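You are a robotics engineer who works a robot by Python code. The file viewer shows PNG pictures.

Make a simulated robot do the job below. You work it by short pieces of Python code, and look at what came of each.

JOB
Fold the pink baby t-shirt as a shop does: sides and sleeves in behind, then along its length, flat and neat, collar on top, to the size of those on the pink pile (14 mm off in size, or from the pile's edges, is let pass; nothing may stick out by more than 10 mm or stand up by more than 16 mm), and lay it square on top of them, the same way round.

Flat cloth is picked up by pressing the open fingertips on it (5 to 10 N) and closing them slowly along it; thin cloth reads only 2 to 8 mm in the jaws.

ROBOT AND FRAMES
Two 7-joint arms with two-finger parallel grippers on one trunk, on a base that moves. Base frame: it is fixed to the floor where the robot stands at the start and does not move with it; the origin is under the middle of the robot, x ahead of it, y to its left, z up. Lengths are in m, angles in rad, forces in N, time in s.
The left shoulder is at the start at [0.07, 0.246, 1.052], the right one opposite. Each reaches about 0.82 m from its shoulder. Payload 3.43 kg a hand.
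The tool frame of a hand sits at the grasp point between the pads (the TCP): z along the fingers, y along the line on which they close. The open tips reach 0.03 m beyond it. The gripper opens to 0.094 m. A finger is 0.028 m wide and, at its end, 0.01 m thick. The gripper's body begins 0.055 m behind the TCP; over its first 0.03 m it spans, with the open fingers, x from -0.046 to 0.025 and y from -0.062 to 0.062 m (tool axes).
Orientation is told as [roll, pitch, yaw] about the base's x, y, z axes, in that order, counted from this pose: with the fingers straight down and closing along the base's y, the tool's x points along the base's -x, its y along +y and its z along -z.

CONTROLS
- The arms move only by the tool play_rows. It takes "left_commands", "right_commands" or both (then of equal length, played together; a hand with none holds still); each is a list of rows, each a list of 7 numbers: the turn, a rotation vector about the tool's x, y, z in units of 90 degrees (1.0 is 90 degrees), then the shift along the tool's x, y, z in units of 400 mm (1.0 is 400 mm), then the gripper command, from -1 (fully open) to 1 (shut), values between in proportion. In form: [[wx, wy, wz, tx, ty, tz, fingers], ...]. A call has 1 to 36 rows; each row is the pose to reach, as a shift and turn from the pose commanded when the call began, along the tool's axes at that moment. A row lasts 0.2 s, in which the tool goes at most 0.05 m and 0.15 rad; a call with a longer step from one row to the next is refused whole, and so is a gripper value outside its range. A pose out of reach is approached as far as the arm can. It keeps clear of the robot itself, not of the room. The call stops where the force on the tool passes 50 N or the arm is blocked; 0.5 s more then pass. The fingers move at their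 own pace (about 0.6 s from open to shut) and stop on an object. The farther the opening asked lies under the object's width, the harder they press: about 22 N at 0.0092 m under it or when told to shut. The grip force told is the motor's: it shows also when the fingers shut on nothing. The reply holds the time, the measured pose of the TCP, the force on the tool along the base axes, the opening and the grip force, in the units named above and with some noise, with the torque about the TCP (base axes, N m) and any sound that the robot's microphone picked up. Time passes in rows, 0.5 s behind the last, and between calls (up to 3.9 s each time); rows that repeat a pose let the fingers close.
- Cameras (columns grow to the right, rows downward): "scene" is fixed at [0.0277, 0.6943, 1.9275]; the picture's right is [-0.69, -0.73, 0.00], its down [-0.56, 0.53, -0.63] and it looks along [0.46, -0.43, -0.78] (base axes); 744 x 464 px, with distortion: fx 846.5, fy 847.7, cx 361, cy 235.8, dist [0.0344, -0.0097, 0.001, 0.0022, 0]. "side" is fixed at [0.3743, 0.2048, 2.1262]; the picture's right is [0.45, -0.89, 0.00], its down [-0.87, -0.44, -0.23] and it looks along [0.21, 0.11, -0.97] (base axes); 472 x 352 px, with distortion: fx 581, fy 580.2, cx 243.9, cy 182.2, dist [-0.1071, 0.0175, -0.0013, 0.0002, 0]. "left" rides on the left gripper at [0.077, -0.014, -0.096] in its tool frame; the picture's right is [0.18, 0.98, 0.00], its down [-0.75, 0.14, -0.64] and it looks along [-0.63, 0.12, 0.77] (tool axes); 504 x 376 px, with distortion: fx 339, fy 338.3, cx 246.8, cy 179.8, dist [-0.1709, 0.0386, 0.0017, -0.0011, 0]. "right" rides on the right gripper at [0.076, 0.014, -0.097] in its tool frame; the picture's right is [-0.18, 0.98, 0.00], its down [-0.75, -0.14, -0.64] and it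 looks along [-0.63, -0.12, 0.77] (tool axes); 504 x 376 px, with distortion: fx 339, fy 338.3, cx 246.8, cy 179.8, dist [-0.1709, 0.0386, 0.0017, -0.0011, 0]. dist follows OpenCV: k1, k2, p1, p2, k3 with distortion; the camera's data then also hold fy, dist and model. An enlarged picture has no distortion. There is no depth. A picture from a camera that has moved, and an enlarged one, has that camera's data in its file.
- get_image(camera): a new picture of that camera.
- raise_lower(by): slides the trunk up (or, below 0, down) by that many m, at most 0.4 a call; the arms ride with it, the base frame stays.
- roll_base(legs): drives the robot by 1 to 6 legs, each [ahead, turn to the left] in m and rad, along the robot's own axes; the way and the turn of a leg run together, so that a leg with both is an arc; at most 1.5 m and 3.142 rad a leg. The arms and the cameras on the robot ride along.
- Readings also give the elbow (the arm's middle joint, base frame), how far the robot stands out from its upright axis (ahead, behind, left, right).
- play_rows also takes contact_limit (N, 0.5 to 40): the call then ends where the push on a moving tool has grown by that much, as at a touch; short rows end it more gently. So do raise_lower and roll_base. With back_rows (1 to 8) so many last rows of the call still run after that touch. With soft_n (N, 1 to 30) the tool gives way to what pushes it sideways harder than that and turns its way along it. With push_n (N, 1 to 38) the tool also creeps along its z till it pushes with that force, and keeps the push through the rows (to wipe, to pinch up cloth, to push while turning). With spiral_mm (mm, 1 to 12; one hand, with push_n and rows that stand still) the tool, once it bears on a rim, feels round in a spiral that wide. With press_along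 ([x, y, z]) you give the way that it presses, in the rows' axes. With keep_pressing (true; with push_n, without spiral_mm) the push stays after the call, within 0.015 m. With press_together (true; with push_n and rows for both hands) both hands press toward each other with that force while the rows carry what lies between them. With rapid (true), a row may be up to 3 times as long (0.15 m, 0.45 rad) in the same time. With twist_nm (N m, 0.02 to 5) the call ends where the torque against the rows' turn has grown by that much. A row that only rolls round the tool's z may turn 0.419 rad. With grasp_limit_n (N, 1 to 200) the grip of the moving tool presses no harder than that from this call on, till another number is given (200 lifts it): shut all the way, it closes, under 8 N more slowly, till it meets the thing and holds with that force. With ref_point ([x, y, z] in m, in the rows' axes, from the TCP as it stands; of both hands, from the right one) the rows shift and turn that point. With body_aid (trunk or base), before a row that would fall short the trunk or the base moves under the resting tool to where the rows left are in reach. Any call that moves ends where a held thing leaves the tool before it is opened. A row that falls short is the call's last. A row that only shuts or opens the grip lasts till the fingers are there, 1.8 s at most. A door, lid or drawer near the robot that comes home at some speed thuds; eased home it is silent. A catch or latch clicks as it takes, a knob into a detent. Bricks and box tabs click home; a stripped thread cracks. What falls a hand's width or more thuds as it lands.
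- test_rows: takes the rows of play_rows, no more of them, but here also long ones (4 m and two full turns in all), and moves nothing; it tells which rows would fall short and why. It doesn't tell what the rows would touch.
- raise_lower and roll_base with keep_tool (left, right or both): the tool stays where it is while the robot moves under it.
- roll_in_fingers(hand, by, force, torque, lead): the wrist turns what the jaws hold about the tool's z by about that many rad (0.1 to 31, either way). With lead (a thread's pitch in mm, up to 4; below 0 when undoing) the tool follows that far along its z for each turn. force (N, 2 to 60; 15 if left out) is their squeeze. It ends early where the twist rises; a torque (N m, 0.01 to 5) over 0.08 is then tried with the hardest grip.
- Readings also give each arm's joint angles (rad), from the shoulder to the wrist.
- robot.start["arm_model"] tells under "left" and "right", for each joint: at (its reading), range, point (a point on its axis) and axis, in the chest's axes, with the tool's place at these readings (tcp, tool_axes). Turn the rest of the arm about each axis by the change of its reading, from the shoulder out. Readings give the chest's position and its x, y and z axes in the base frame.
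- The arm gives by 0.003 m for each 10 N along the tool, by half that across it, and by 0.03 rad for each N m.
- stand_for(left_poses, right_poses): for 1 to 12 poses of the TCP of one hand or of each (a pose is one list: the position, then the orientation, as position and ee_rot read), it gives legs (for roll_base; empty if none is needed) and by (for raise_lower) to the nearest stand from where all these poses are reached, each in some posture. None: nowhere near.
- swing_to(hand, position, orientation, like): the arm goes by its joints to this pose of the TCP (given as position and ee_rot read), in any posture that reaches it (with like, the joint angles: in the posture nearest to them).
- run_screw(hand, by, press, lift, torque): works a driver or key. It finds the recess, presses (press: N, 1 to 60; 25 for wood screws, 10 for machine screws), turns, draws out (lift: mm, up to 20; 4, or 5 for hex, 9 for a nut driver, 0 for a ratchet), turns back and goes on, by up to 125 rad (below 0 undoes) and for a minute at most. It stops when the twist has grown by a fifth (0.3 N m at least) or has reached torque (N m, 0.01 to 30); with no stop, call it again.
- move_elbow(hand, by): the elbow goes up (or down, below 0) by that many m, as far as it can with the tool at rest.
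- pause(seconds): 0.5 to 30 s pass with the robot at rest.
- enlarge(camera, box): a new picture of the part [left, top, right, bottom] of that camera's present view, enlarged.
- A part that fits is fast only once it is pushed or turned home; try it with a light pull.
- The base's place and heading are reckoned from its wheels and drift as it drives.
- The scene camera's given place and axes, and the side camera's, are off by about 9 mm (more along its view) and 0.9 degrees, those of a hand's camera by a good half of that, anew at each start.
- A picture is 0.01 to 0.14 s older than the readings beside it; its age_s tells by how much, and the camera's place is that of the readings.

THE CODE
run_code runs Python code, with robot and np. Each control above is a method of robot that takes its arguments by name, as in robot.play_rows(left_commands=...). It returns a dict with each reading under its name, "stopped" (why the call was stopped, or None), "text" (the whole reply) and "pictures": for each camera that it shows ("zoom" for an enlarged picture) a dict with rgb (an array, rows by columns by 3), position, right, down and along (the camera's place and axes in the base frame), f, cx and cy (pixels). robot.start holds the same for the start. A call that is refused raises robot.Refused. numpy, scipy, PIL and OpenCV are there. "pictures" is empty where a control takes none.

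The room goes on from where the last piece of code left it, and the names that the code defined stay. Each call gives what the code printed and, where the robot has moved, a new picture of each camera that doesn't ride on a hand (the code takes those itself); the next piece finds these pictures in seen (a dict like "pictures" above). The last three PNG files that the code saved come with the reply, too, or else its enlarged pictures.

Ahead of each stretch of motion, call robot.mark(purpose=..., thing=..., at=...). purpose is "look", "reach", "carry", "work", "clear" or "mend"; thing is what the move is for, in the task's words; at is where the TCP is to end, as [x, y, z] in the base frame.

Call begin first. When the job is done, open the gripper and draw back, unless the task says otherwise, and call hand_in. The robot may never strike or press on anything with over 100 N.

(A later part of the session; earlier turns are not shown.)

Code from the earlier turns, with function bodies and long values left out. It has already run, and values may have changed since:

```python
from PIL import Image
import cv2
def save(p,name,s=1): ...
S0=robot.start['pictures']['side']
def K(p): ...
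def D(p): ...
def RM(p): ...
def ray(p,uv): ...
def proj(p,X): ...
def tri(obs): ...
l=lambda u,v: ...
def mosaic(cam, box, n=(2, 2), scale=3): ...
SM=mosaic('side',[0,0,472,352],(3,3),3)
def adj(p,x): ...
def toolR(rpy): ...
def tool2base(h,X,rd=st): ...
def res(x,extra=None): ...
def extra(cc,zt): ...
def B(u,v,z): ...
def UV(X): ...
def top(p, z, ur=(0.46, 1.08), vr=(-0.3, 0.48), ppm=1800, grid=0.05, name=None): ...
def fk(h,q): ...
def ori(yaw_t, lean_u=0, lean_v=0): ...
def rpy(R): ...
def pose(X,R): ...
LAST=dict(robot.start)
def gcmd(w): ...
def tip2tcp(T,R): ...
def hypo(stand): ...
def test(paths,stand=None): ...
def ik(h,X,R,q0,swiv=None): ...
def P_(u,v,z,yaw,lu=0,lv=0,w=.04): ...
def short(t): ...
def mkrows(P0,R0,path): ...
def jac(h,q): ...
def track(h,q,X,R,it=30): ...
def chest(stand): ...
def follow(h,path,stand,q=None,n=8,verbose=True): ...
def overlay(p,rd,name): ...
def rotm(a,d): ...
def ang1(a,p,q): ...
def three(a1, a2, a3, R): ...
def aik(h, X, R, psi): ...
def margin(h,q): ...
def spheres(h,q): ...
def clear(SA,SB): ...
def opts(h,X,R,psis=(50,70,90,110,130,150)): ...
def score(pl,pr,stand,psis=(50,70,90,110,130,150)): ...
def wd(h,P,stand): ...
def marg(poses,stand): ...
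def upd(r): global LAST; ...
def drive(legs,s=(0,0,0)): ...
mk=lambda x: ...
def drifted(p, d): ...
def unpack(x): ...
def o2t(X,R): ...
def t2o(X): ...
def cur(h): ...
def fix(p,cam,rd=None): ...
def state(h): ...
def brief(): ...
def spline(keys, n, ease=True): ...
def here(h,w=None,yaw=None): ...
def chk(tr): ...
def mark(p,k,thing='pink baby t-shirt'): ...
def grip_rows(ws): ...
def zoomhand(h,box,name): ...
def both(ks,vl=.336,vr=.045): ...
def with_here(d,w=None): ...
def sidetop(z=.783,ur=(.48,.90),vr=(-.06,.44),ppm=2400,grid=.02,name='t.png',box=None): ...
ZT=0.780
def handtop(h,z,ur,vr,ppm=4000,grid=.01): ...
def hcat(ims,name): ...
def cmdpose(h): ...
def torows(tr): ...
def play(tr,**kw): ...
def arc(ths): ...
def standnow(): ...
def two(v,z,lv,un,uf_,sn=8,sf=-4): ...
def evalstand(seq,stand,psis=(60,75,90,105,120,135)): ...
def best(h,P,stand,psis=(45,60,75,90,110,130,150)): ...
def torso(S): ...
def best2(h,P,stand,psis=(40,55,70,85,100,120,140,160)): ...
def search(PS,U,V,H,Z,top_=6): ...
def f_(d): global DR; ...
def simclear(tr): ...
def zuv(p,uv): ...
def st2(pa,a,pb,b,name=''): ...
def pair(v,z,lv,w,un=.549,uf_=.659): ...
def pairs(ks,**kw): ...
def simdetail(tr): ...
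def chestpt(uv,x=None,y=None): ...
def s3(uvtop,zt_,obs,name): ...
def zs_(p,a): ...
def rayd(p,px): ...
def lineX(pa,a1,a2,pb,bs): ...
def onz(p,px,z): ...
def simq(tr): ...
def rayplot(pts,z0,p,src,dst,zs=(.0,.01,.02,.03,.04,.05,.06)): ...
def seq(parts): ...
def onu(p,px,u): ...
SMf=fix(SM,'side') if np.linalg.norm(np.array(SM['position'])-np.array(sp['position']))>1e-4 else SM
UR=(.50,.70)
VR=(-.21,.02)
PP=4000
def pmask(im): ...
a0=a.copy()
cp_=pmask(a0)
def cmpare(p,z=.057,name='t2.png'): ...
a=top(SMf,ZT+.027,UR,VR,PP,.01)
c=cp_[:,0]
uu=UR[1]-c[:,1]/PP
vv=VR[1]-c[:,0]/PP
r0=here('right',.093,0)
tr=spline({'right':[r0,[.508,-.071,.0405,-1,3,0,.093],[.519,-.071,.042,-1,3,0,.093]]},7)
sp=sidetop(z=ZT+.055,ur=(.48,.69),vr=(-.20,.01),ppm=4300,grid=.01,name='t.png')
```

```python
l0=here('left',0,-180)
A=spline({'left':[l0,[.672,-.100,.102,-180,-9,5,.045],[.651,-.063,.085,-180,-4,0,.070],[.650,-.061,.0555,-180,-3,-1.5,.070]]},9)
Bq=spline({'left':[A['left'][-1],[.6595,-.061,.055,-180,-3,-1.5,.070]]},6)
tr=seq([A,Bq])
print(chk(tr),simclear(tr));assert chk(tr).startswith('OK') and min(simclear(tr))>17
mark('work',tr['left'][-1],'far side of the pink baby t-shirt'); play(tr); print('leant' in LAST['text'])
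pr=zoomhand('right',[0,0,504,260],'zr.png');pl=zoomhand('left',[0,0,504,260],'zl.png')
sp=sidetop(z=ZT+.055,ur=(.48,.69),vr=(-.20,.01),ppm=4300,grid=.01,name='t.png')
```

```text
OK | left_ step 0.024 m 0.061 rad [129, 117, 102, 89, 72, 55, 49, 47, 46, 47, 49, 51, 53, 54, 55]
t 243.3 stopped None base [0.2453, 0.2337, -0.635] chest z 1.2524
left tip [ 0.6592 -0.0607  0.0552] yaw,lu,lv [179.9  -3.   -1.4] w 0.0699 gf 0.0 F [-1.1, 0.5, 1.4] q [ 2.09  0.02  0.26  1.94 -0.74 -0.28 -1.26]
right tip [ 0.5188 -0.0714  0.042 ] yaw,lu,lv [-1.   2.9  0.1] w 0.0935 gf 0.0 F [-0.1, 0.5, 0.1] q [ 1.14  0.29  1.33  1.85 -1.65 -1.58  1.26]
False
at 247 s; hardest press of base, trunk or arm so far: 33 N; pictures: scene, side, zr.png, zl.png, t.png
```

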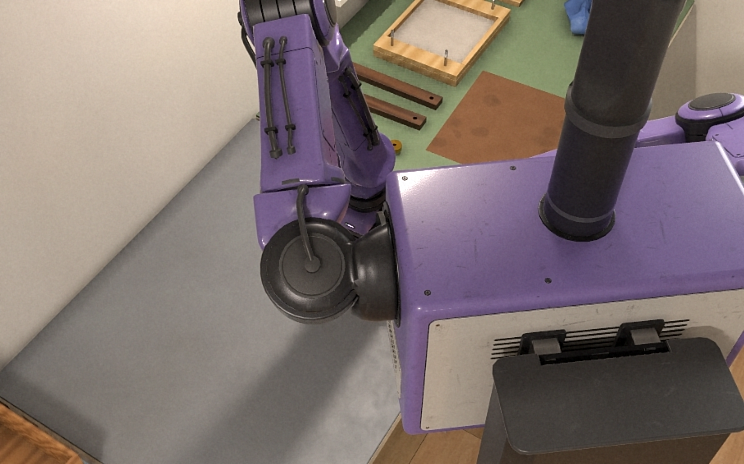

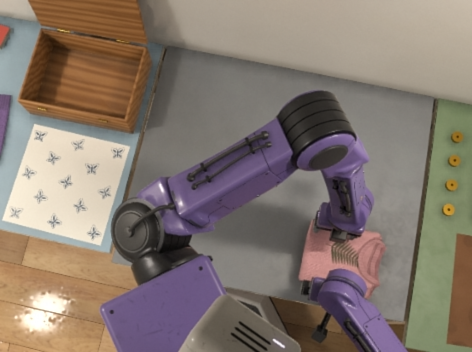

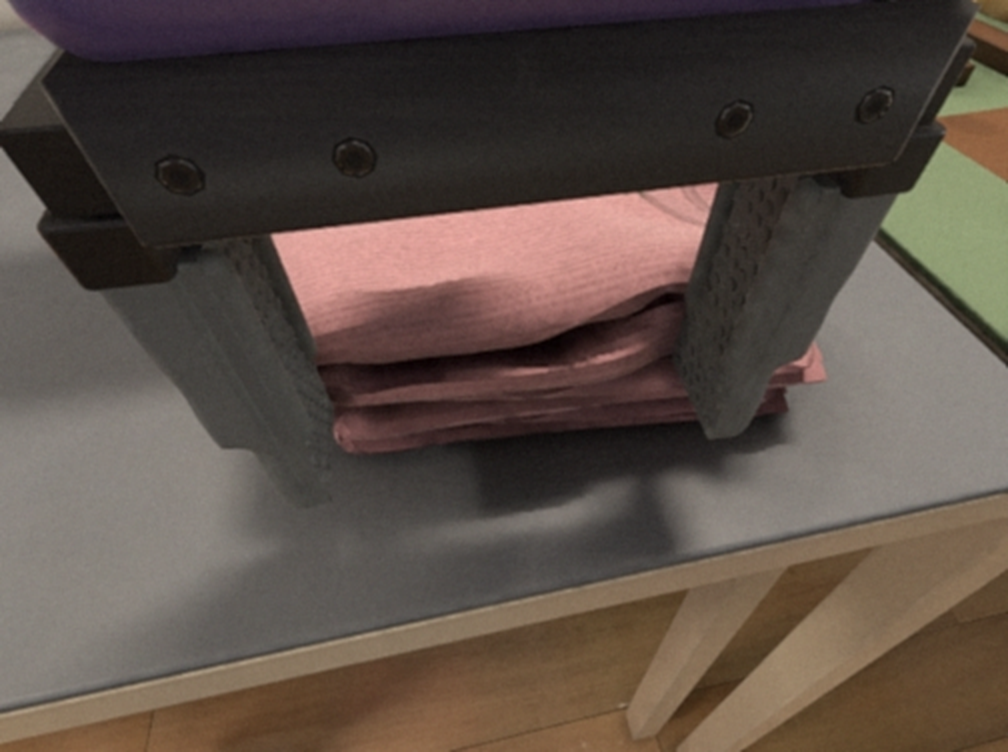

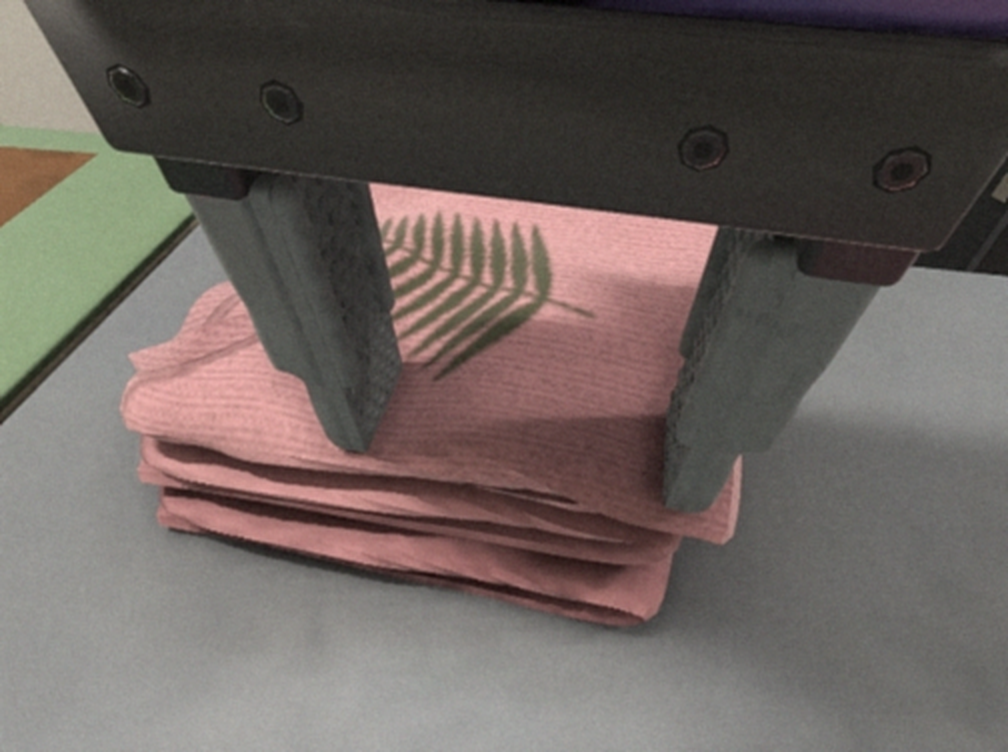

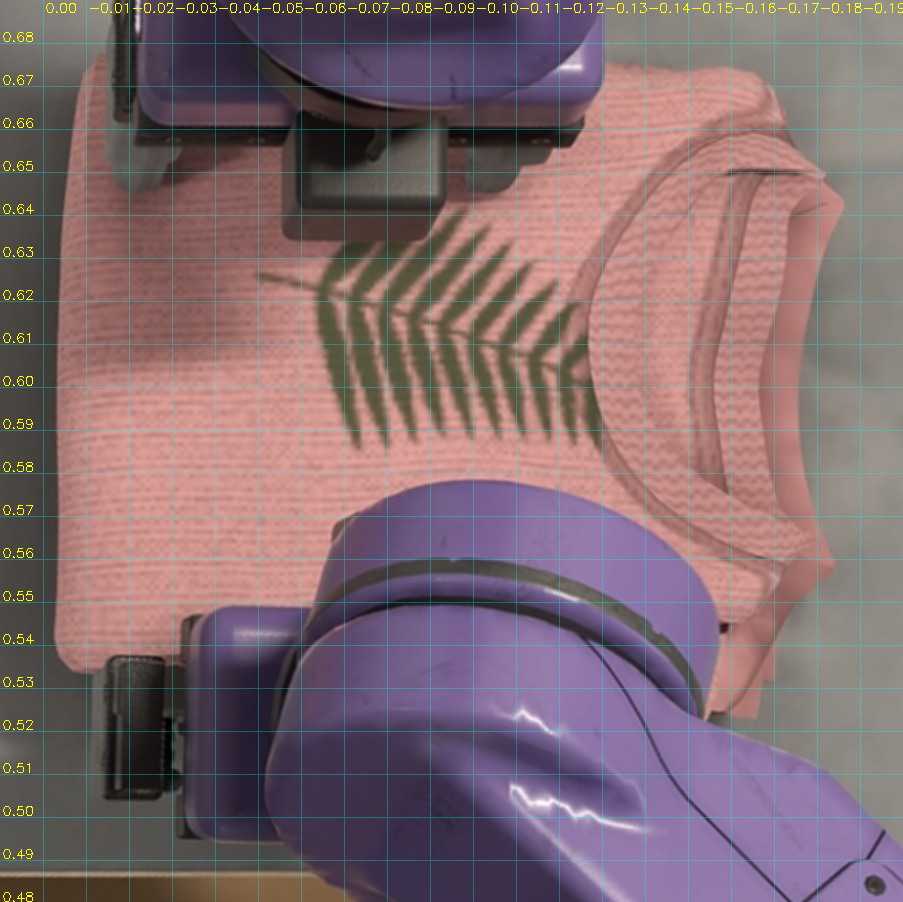

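```python
r0=here('right',.093,0);l0=here('left',.070,-180)
tr=spline({'left':[l0,[.660,-.061,.078,-180,-5,0,.070],[.685,-.075,.100,-180,-12,3,.06],[.720,-.090,.105,-180,-20,6,.05]],
          'right':[r0,[.503,-.072,.044,-1,5,0,.093],[.490,-.105,.060,0,12,5,.06],[.484,-.140,.066,0,20,10,.03]]},8)
print(chk(tr),simclear(tr));assert chk(tr).startswith('OK') and min(simclear(tr))>17
mark('clear',tr['right'][-1]); play(tr); print('leant' in LAST['text'])
sp=sidetop(z=ZT+.057,ur=UR,vr=VR,ppm=PP,grid=.01,name='t.png');cmpare(sp)
pl=zoomhand('left',[90,20,420,230],'zl.png'); pr=zoomhand('right',[150,20,480,220],'zr.png')
plf=fix(pl,'left');prf=fix(pr,'right')
```

```text
OK | left_ step 0.019 m 0.061 rad | right step 0.021 m 0.072 rad [65, 78, 98, 130, 148, 155, 159, 162]
t 249.8 stopped None base [0.2453, 0.2337, -0.635] chest z 1.2528
left tip [ 0.7209 -0.0896  0.1045] yaw,lu,lv [-180.   -20.1    5.7] w 0.049 gf 0.1 F [0.2, -0.1, 1.1] q [ 1.93  0.44  0.52  1.54 -0.31 -1.05 -1.56]
right tip [ 0.4842 -0.14    0.0664] yaw,lu,lv [-0.2 20.2  9.9] w 0.03 gf 0.1 F [0.4, 0.3, -0.6] q [ 1.07  0.8   1.42  2.11 -1.87 -1.11  0.86]
False
at 250 s; hardest press of base, trunk or arm so far: 33 N; pictures: scene, side, t2.png, zl.png, zr.png
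```

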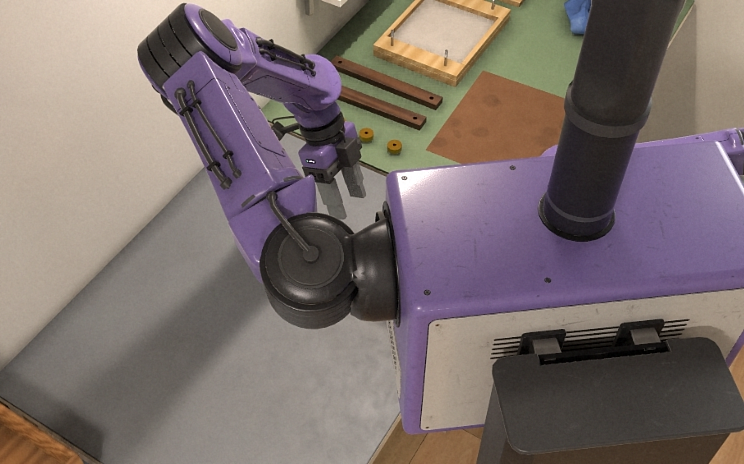

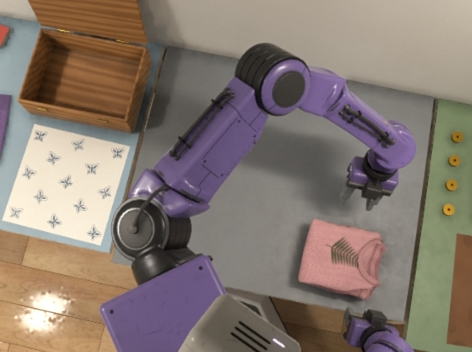

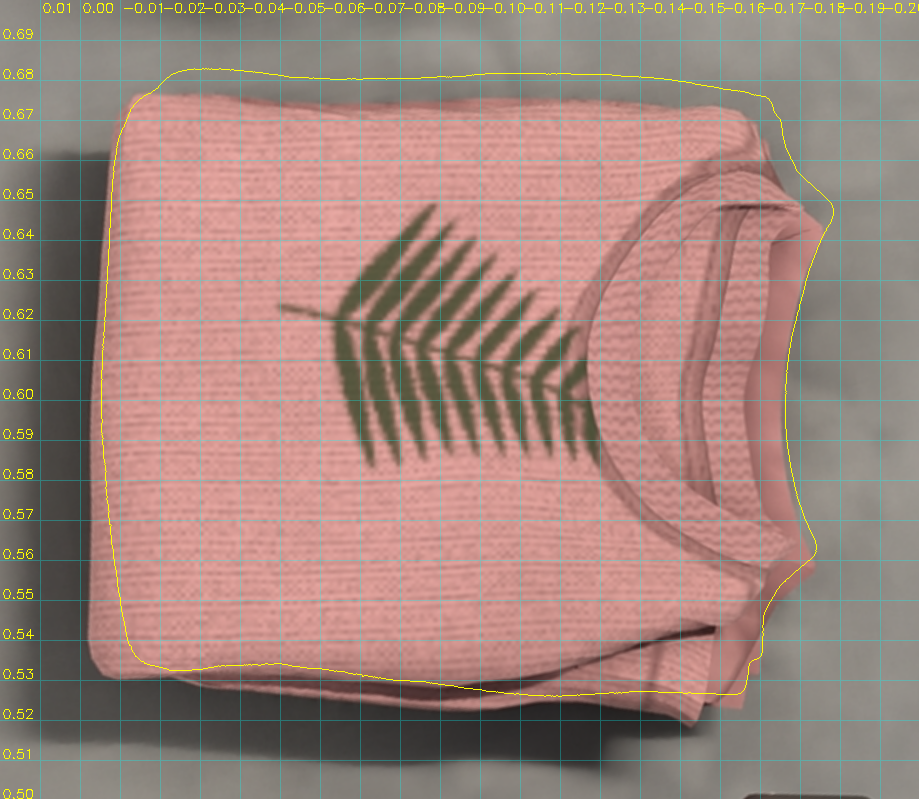

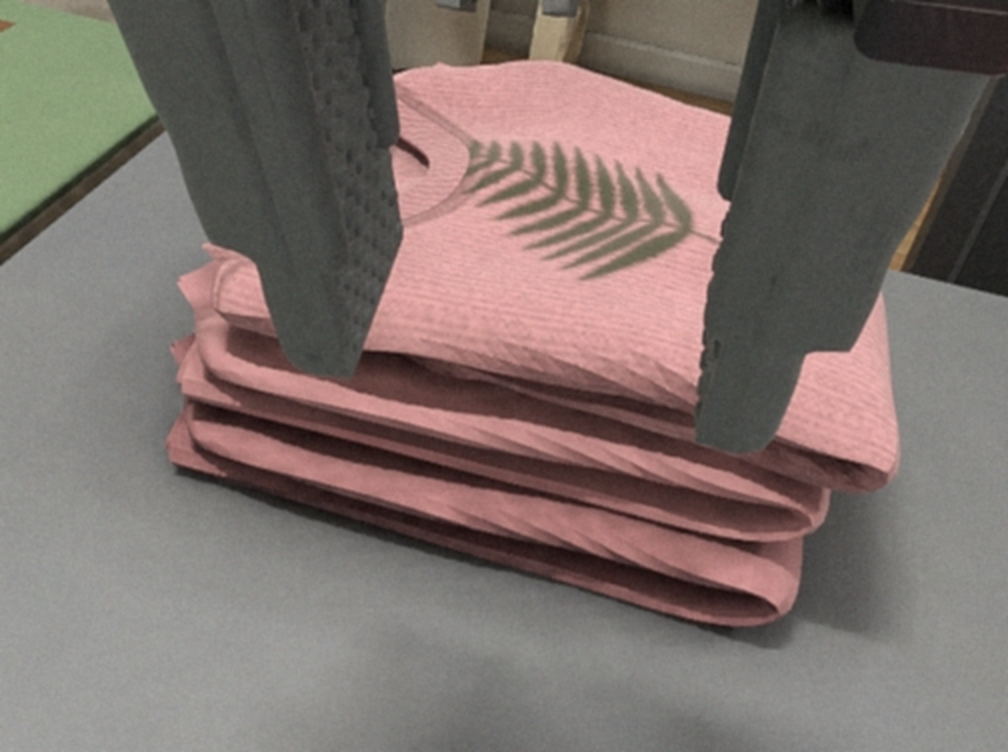

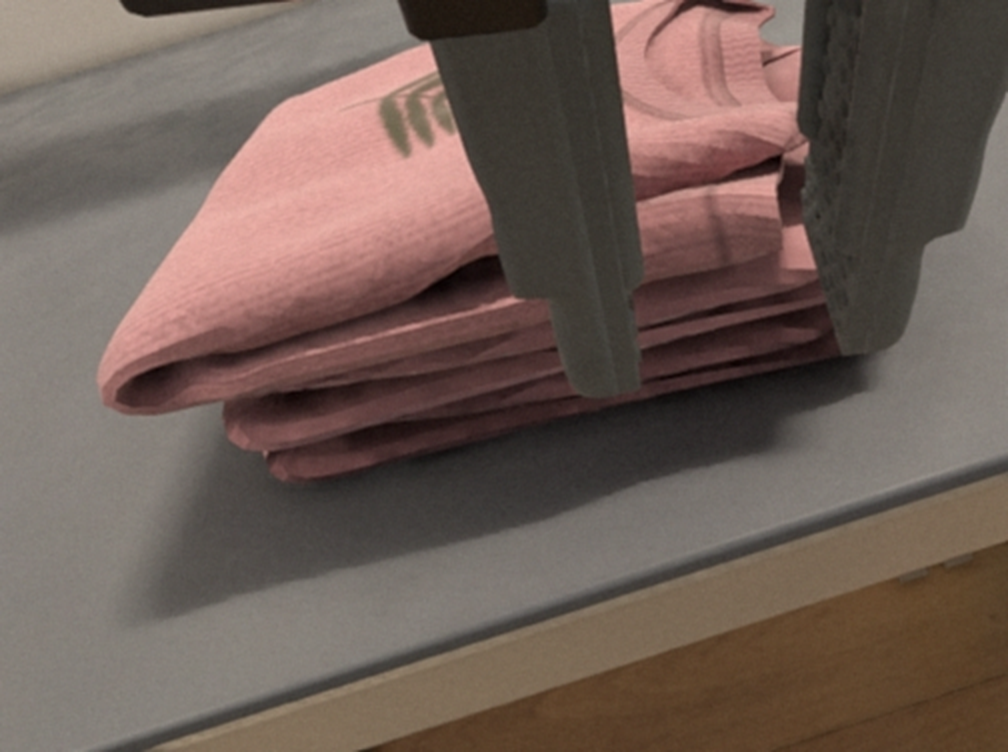

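```python
for px in[(400,73),(440,64),(500,65),(555,60),(620,80),(700,108)]:
    print('L',px,[onu(plf,px,u).tolist() for u in(.535,.545,.555)])
Z=ZT+.057
s3((.5185,-.1535),Z,[(prf,(780,250))],'hem corner')
s3((.543,-.1585),Z,[(prf,(778,172))],'hem flap top')
s3((.5835,-.0725),Z,[(prf,(405,155)),(plf,(660,175))],'near leaf 1')
s3((.649,-.0885),Z,[(plf,(582,280))],'far leaf 1')
s3((.648,-.180),Z,[(plf,(203,245))],'far tip')
pts=[(.5305,-.100),(.533,-.118),(.538,-.135),(.543,-.155),(.529,-.085)]
rayplot(pts,.057,prf,'zr.png','zb.png',zs=(.05,.06,.07,.08))
pr2=zoomhand('right',[170,120,300,240],'zr.png');pr2f=fix(pr2,'right')
pl2=zoomhand('left',[200,140,330,240],'zl.png')
```

```text
L (400, 73) [[0.535, -0.164, 0.0539], [0.545, -0.1613, 0.0586], [0.555, -0.1587, 0.0633]]
L (440, 64) [[0.535, -0.1502, 0.0608], [0.545, -0.148, 0.0653], [0.555, -0.1457, 0.0698]]
L (500, 65) [[0.535, -0.1293, 0.0656], [0.545, -0.1278, 0.0699], [0.555, -0.1263, 0.0742]]
L (555, 60) [[0.535, -0.111, 0.072], [0.545, -0.1101, 0.0761], [0.555, -0.1092, 0.0802]]
L (620, 80) [[0.535, -0.088, 0.0703], [0.545, -0.0879, 0.0745], [0.555, -0.0877, 0.0786]]
L (700, 108) [[0.535, -0.0596, 0.0671], [0.545, -0.0604, 0.0713], [0.555, -0.0612, 0.0756]]
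hem corner [ 0.5193 -0.1545  0.0471] [[-2.2, -0.4], [-1.8, 1.0]]
hem flap top [ 0.5437 -0.1597  0.0504] [[-0.2, -0.2], [-0.0, 0.0]]
near leaf 1 [ 0.5831 -0.071   0.0638] [[-1.2, -1.3], [2.3, -0.8], [2.8, 0.6]]
far leaf 1 [ 0.6477 -0.0857  0.0653] [[-3.4, -1.1], [2.9, 1.2]]
far tip [ 0.6493 -0.1808  0.0482] [[-2.6, 0.1], [2.1, 0.6]]
at 250 s; hardest press of base, trunk or arm so far: 33 N; pictures: zb.png, zr.png, zl.png
```

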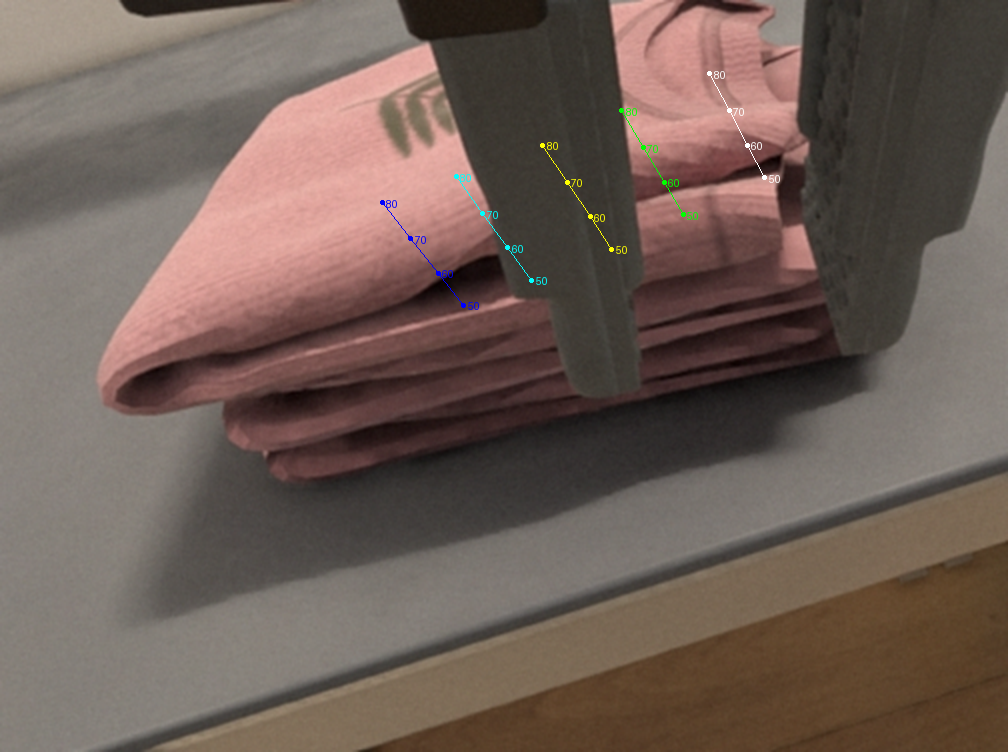

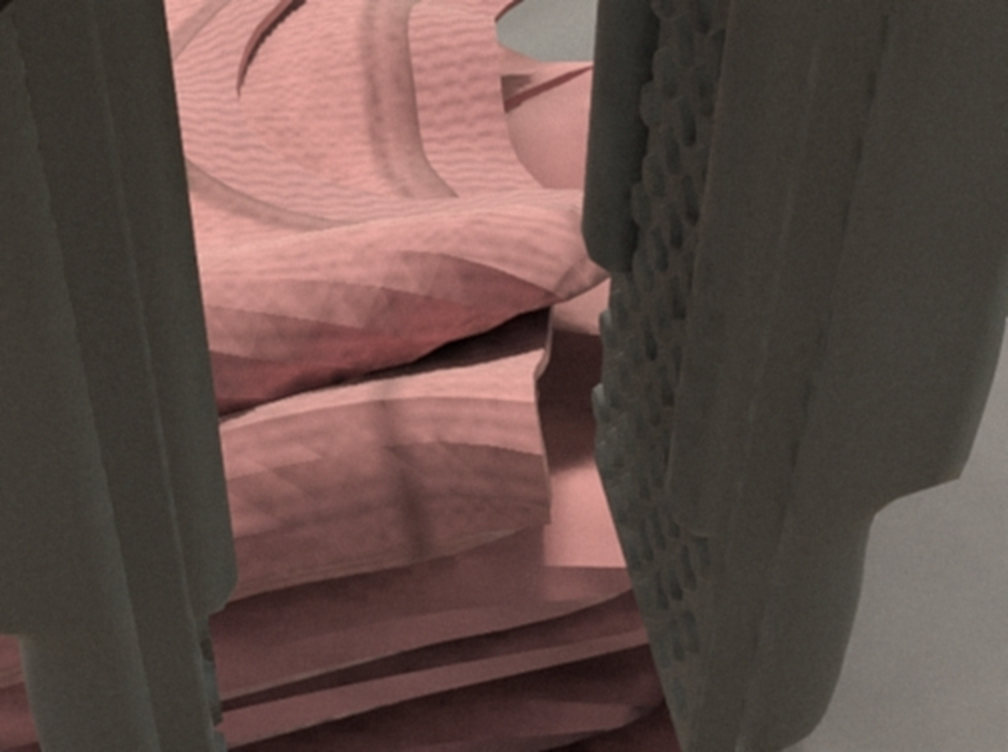

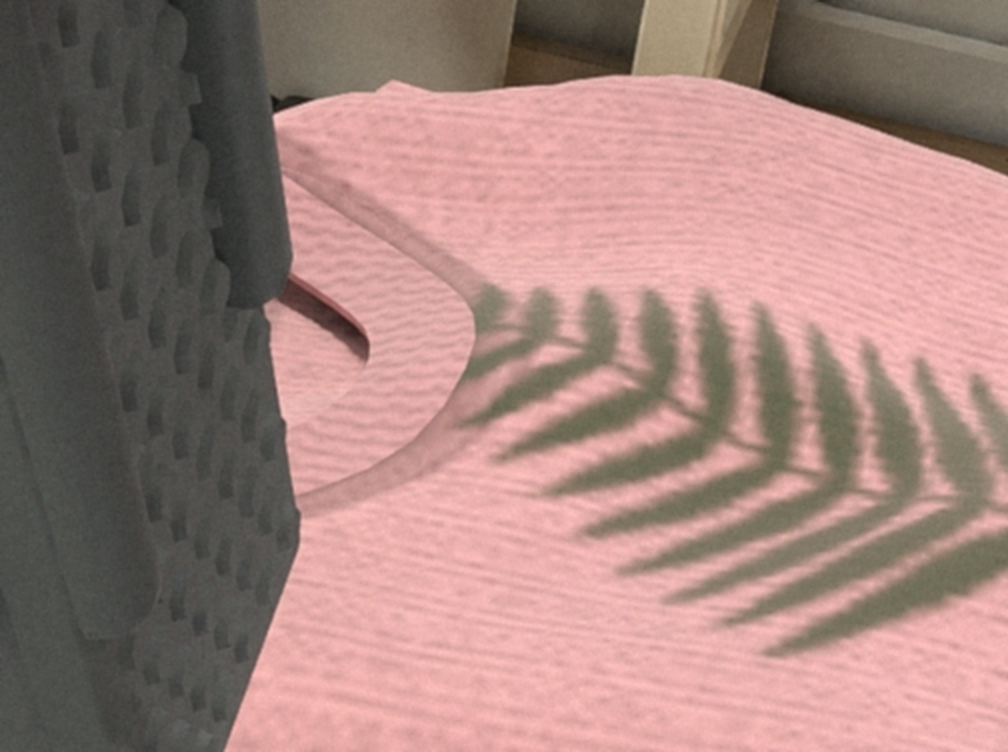

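```python
r0=here('right',None,0)
k=[.5217,-.114,.0428,7,3,0,.06]
X,R,_=P_(*k);T_=X+R[:,2]*.03;print([(UV(T_+s*R[:,1]*.035)-[0,0,ZT]).round(4) for s in(1,-1)])
A=spline({'right':[r0,[.487,-.120,.052,5,8,3,.058],[.495,-.114,.0412,7,3,0,.06]]},4)
Bq=spline({'right':[A['right'][-1],[.508,-.114,.0412,7,3,0,.06],k]},7)
print(chk(seq([A,Bq])),simclear(seq([A,Bq])));assert chk(seq([A,Bq])).startswith('OK')
mark('work',k,'hem corner of the pink baby t-shirt'); play(seq([A,Bq]),contact_limit=5); print('leant' in LAST['text'])
pr=zoomhand('right',[60,20,460,260],'zr.png');pl=zoomhand('left',[90,20,420,230],'zl.png')
```

```text
[array([ 0.5174, -0.0793,  0.0426]), array([ 0.526 , -0.1487,  0.043 ])]
OK | right step 0.013 m 0.118 rad [160, 160, 160, 165, 166, 165, 161, 156, 151, 147, 145]
t 253.4 stopped None base [0.2453, 0.2337, -0.635] chest z 1.2535
left tip [ 0.7209 -0.0896  0.1043] yaw,lu,lv [-179.9  -20.     5.7] w 0.049 gf 0.1 F [0.3, -0.3, 1.2] q [ 1.93  0.44  0.52  1.54 -0.32 -1.05 -1.56]
right tip [ 0.5211 -0.1138  0.0423] yaw,lu,lv [7.  3.  0.2] w 0.0593 gf 0.0 F [0.7, 0.1, -0.2] q [ 1.16  0.37  1.35  1.82 -1.63 -1.53  0.99]
False
at 253 s; hardest press of base, trunk or arm so far: 33 N; pictures: scene, side, zr.png, zl.png
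```

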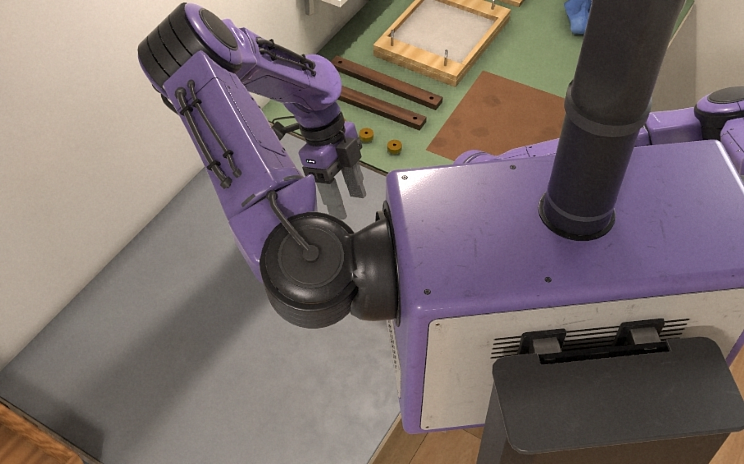

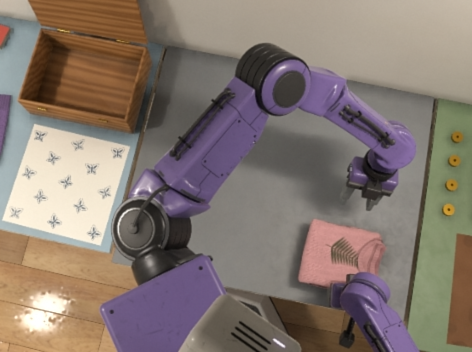

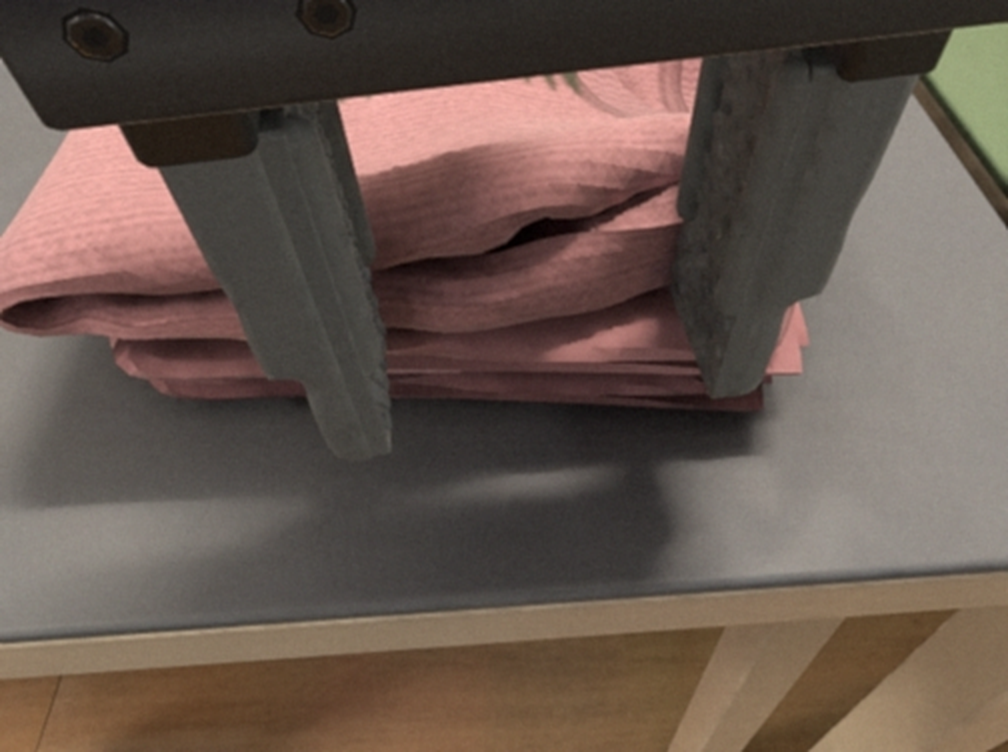

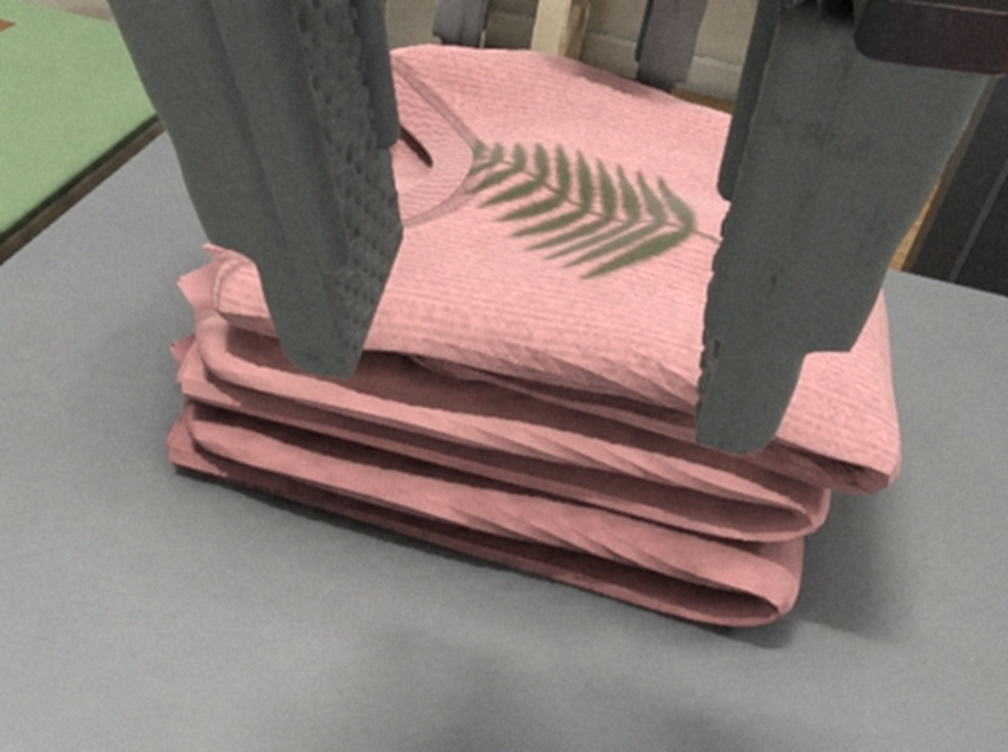

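```python
r0=here('right',.06,0)
tr=spline({'right':[r0,[.503,-.115,.045,6,5,0,.06],[.492,-.122,.068,3,12,2,.05],[.490,-.128,.094,0,16,3,.036]]},6)
print(chk(tr),simclear(tr));assert chk(tr).startswith('OK')
mark('reach',tr['right'][-1],'near shoulder of the pink baby t-shirt'); play(tr); print('leant' in LAST['text'])
sp=sidetop(z=ZT+.057,ur=UR,vr=VR,ppm=PP,grid=.01,name='t.png');cmpare(sp)
pl=zoomhand('left',[90,20,420,230],'zl.png'); pr=zoomhand('right',[150,20,480,220],'zr.png')
plf=fix(pl,'left');prf=fix(pr,'right')
```

```text
OK | right step 0.015 m 0.072 rad [157, 163, 154, 148, 144, 143]
t 255.3 stopped None base [0.2453, 0.2337, -0.635] chest z 1.2521
left tip [ 0.7207 -0.0897  0.1044] yaw,lu,lv [-179.9  -20.     5.7] w 0.049 gf 0.0 F [0.2, -0.1, 1.2] q [ 1.94  0.44  0.52  1.55 -0.31 -1.05 -1.56]
right tip [ 0.4903 -0.1283  0.0935] yaw,lu,lv [ 0.2 16.   2.9] w 0.0361 gf 0.0 F [0.4, 0.7, -1.1] q [ 1.18  0.69  1.39  2.17 -1.82 -1.36  1.08]
False
at 255 s; hardest press of base, trunk or arm so far: 33 N; pictures: scene, side, t2.png, zl.png, zr.png
```

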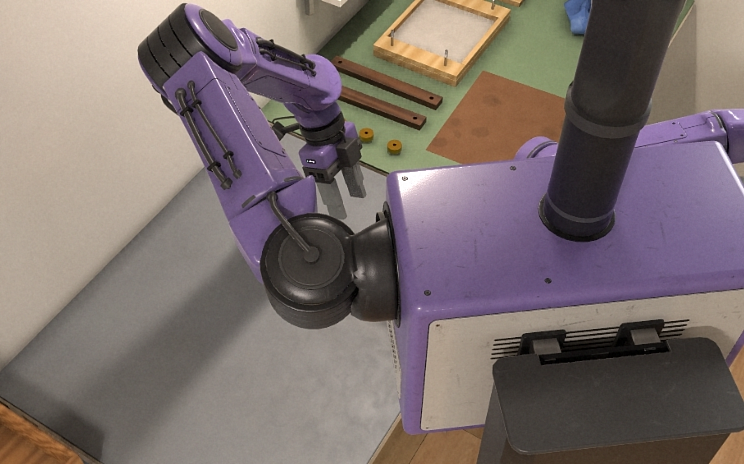

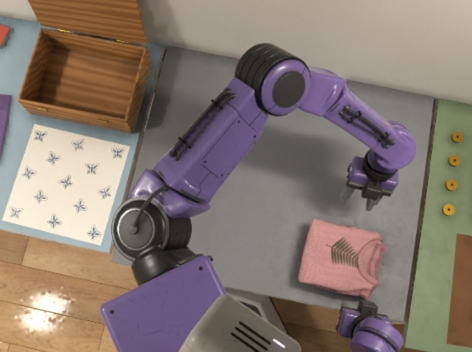

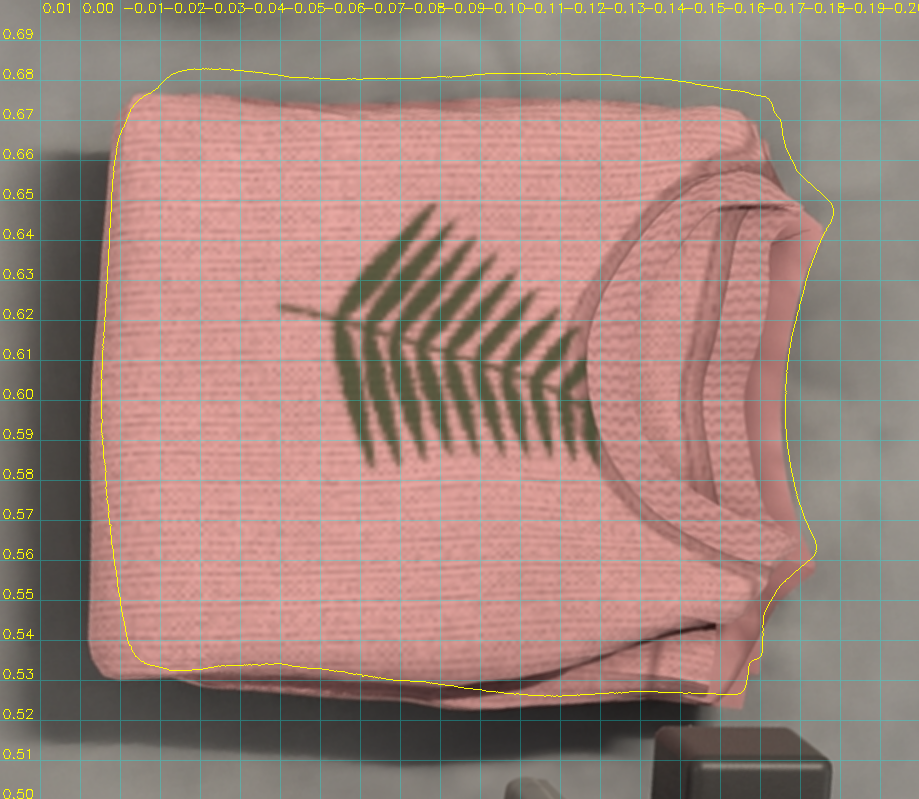

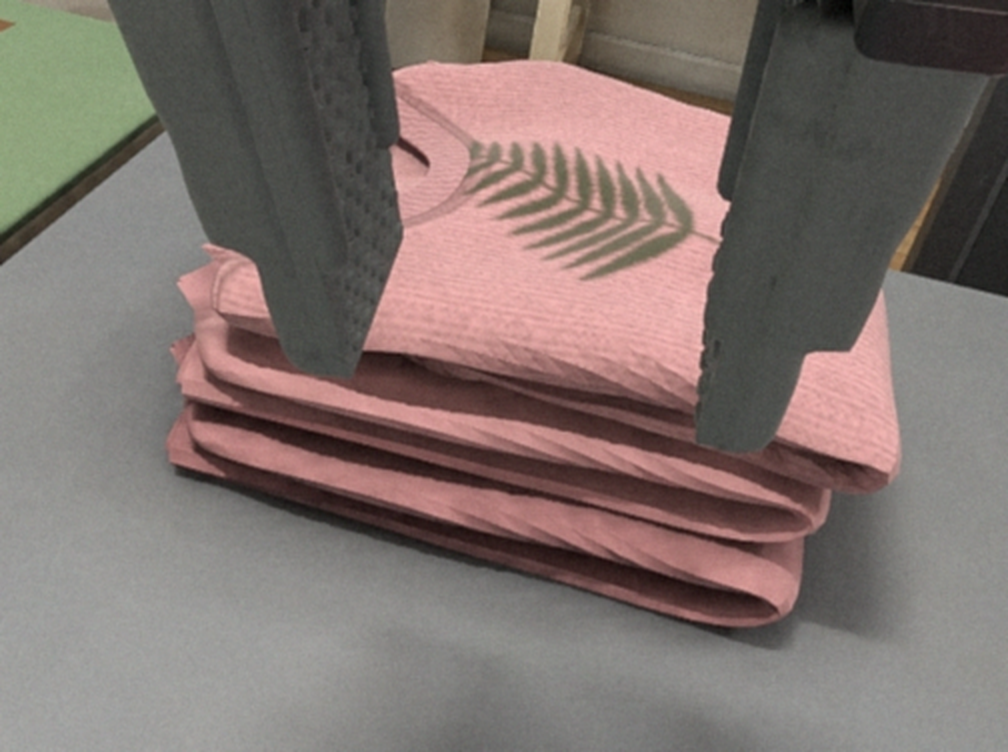

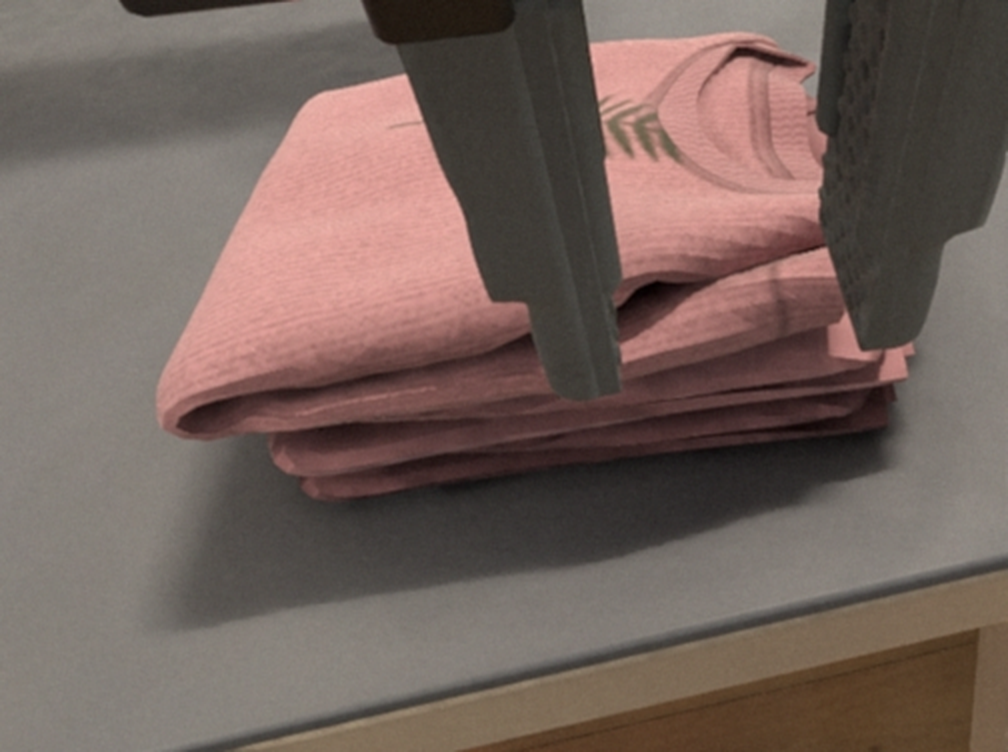

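```python
r0=here('right',.036,0)
A=spline({'right':[r0,[.535,-.129,.094,6,2,7,.034],[.552,-.130,.083,8,-5,9,.034],[.553,-.130,.0595,8,-5,9,.034]]},7)
Bq=spline({'right':[A['right'][-1],[.545,-.138,.0585,1,-5,9,.034]]},7)
tr=seq([A,Bq])
print(chk(tr),simclear(tr));assert chk(tr).startswith('OK') and min(simclear(tr))>17
mark('work',tr['right'][-1],'near shoulder of the pink baby t-shirt'); play(tr); print('leant' in LAST['text'])
pr=zoomhand('right',[60,20,460,260],'zr.png');pl=zoomhand('left',[90,20,420,230],'zl.png')
```

```text
OK | right step 0.017 m 0.097 rad [155, 170, 147, 124, 102, 99, 100, 101, 102, 102, 103, 104, 104, 105]
t 258.7 stopped None base [0.2453, 0.2337, -0.635] chest z 1.2536
left tip [ 0.721  -0.0895  0.1043] yaw,lu,lv [-179.9  -20.     5.7] w 0.049 gf 0.0 F [0.1, -0.2, 0.9] q [ 1.93  0.44  0.52  1.54 -0.32 -1.05 -1.56]
right tip [ 0.5453 -0.1378  0.0585] yaw,lu,lv [ 0.8 -5.1  8.8] w 0.0331 gf 0.0 F [0.0, 1.1, 0.4] q [ 1.23  0.29  1.4   1.57 -1.26 -1.58  0.85]
False
at 259 s; hardest press of base, trunk or arm so far: 33 N; pictures: scene, side, zr.png, zl.png
```

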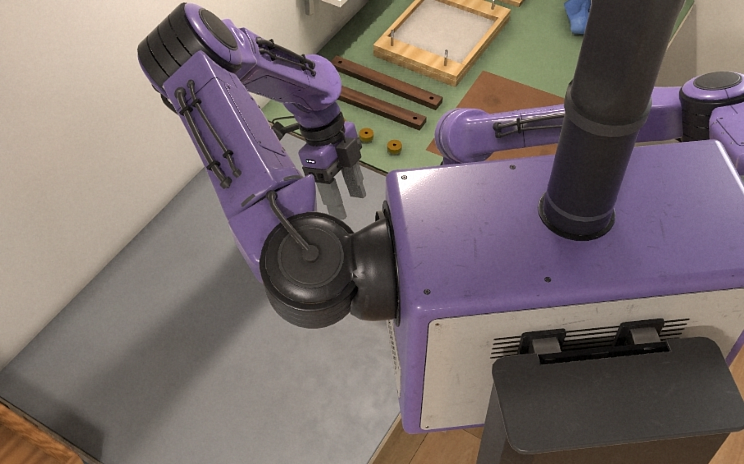

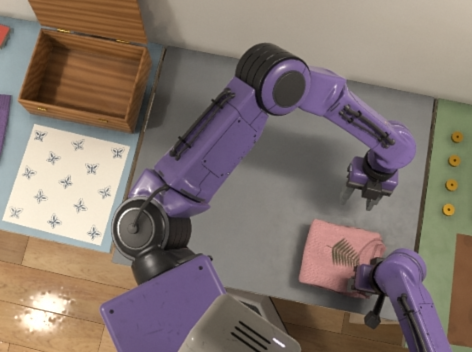

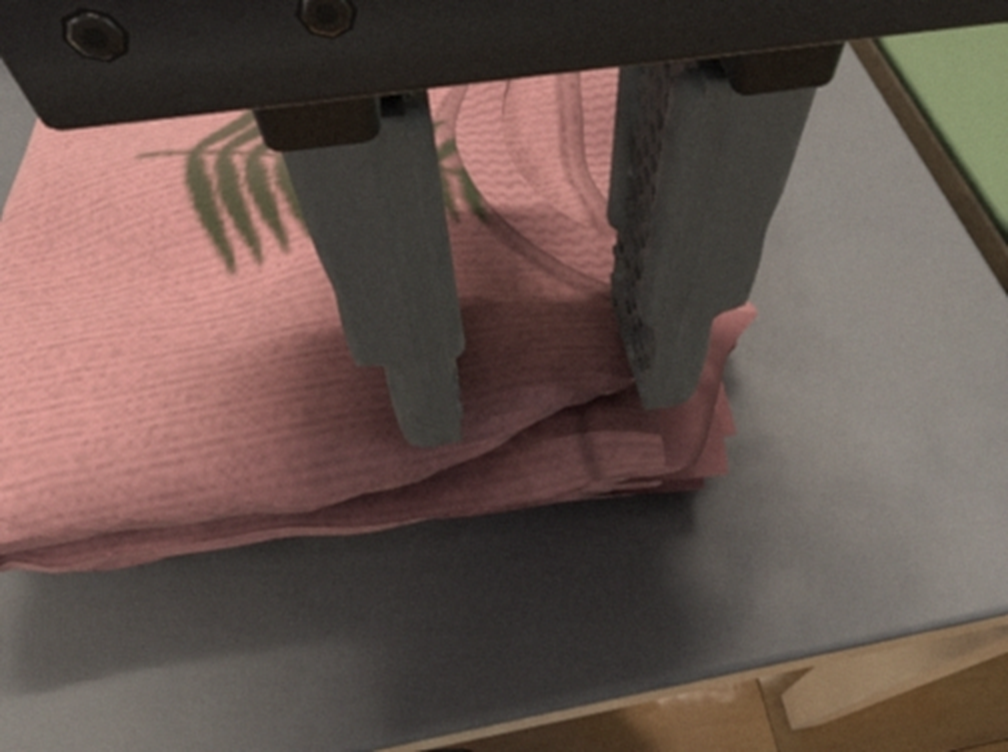

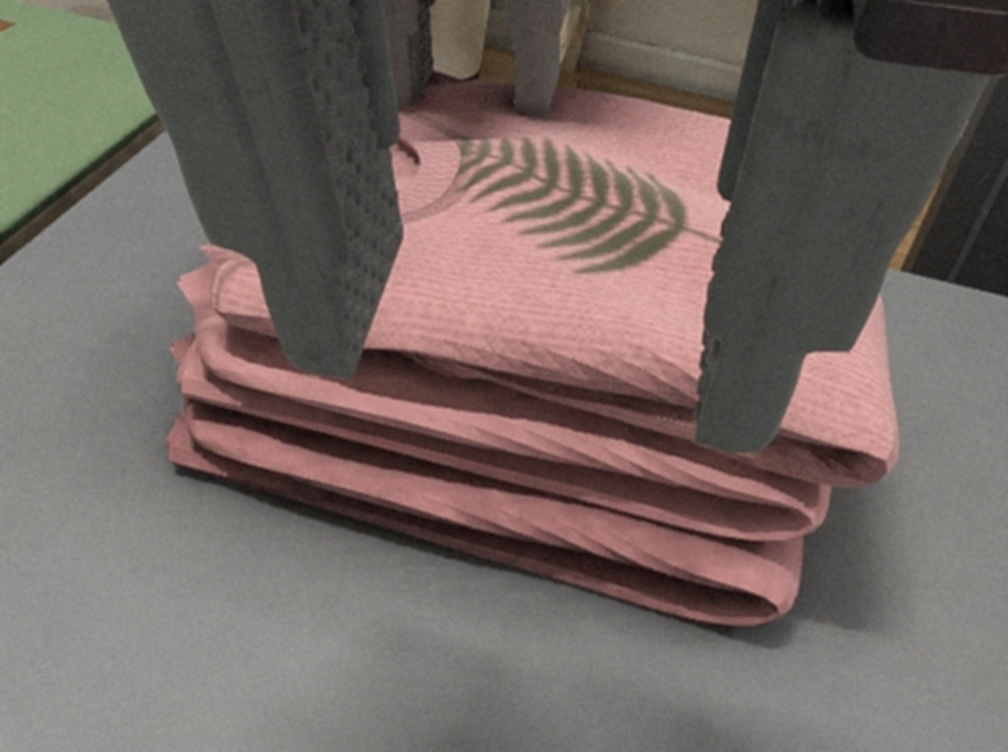

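```python
r0=here('right',.034,0)
tr=spline({'right':[r0,[.545,-.139,.084,1,-3,9,.034],[.510,-.130,.104,0,10,6,.06],[.462,-.115,.100,0,26,3,.093]]},7)
print(chk(tr),simclear(tr));assert chk(tr).startswith('OK') and min(simclear(tr))>17
mark('clear',tr['right'][-1]); play(tr); print('leant' in LAST['text'])
sp=sidetop(z=ZT+.057,ur=UR,vr=VR,ppm=PP,grid=.01,name='t.png');cmpare(sp)
pl=zoomhand('left',[90,20,420,230],'zl.png'); pr=zoomhand('right',[130,20,420,220],'zr.png')
plf=fix(pl,'left');prf=fix(pr,'right')
```

```text
OK | right step 0.026 m 0.126 rad [107, 116, 144, 170, 136, 110, 94]
t 260.8 stopped None base [0.2453, 0.2337, -0.635] chest z 1.2532
left tip [ 0.721  -0.0896  0.1043] yaw,lu,lv [-179.9  -20.     5.7] w 0.049 gf 0.1 F [0.1, 0.2, 1.3] q [ 1.93  0.44  0.52  1.54 -0.32 -1.05 -1.56]
right tip [ 0.4615 -0.115   0.1007] yaw,lu,lv [ 0.1 26.1  3.3] w 0.0931 gf 0.0 F [0.7, -0.2, -0.9] q [ 1.08  0.88  1.37  2.36 -2.15 -1.2   1.11]
False
at 261 s; hardest press of base, trunk or arm so far: 33 N; pictures: scene, side, t2.png, zl.png, zr.png
```

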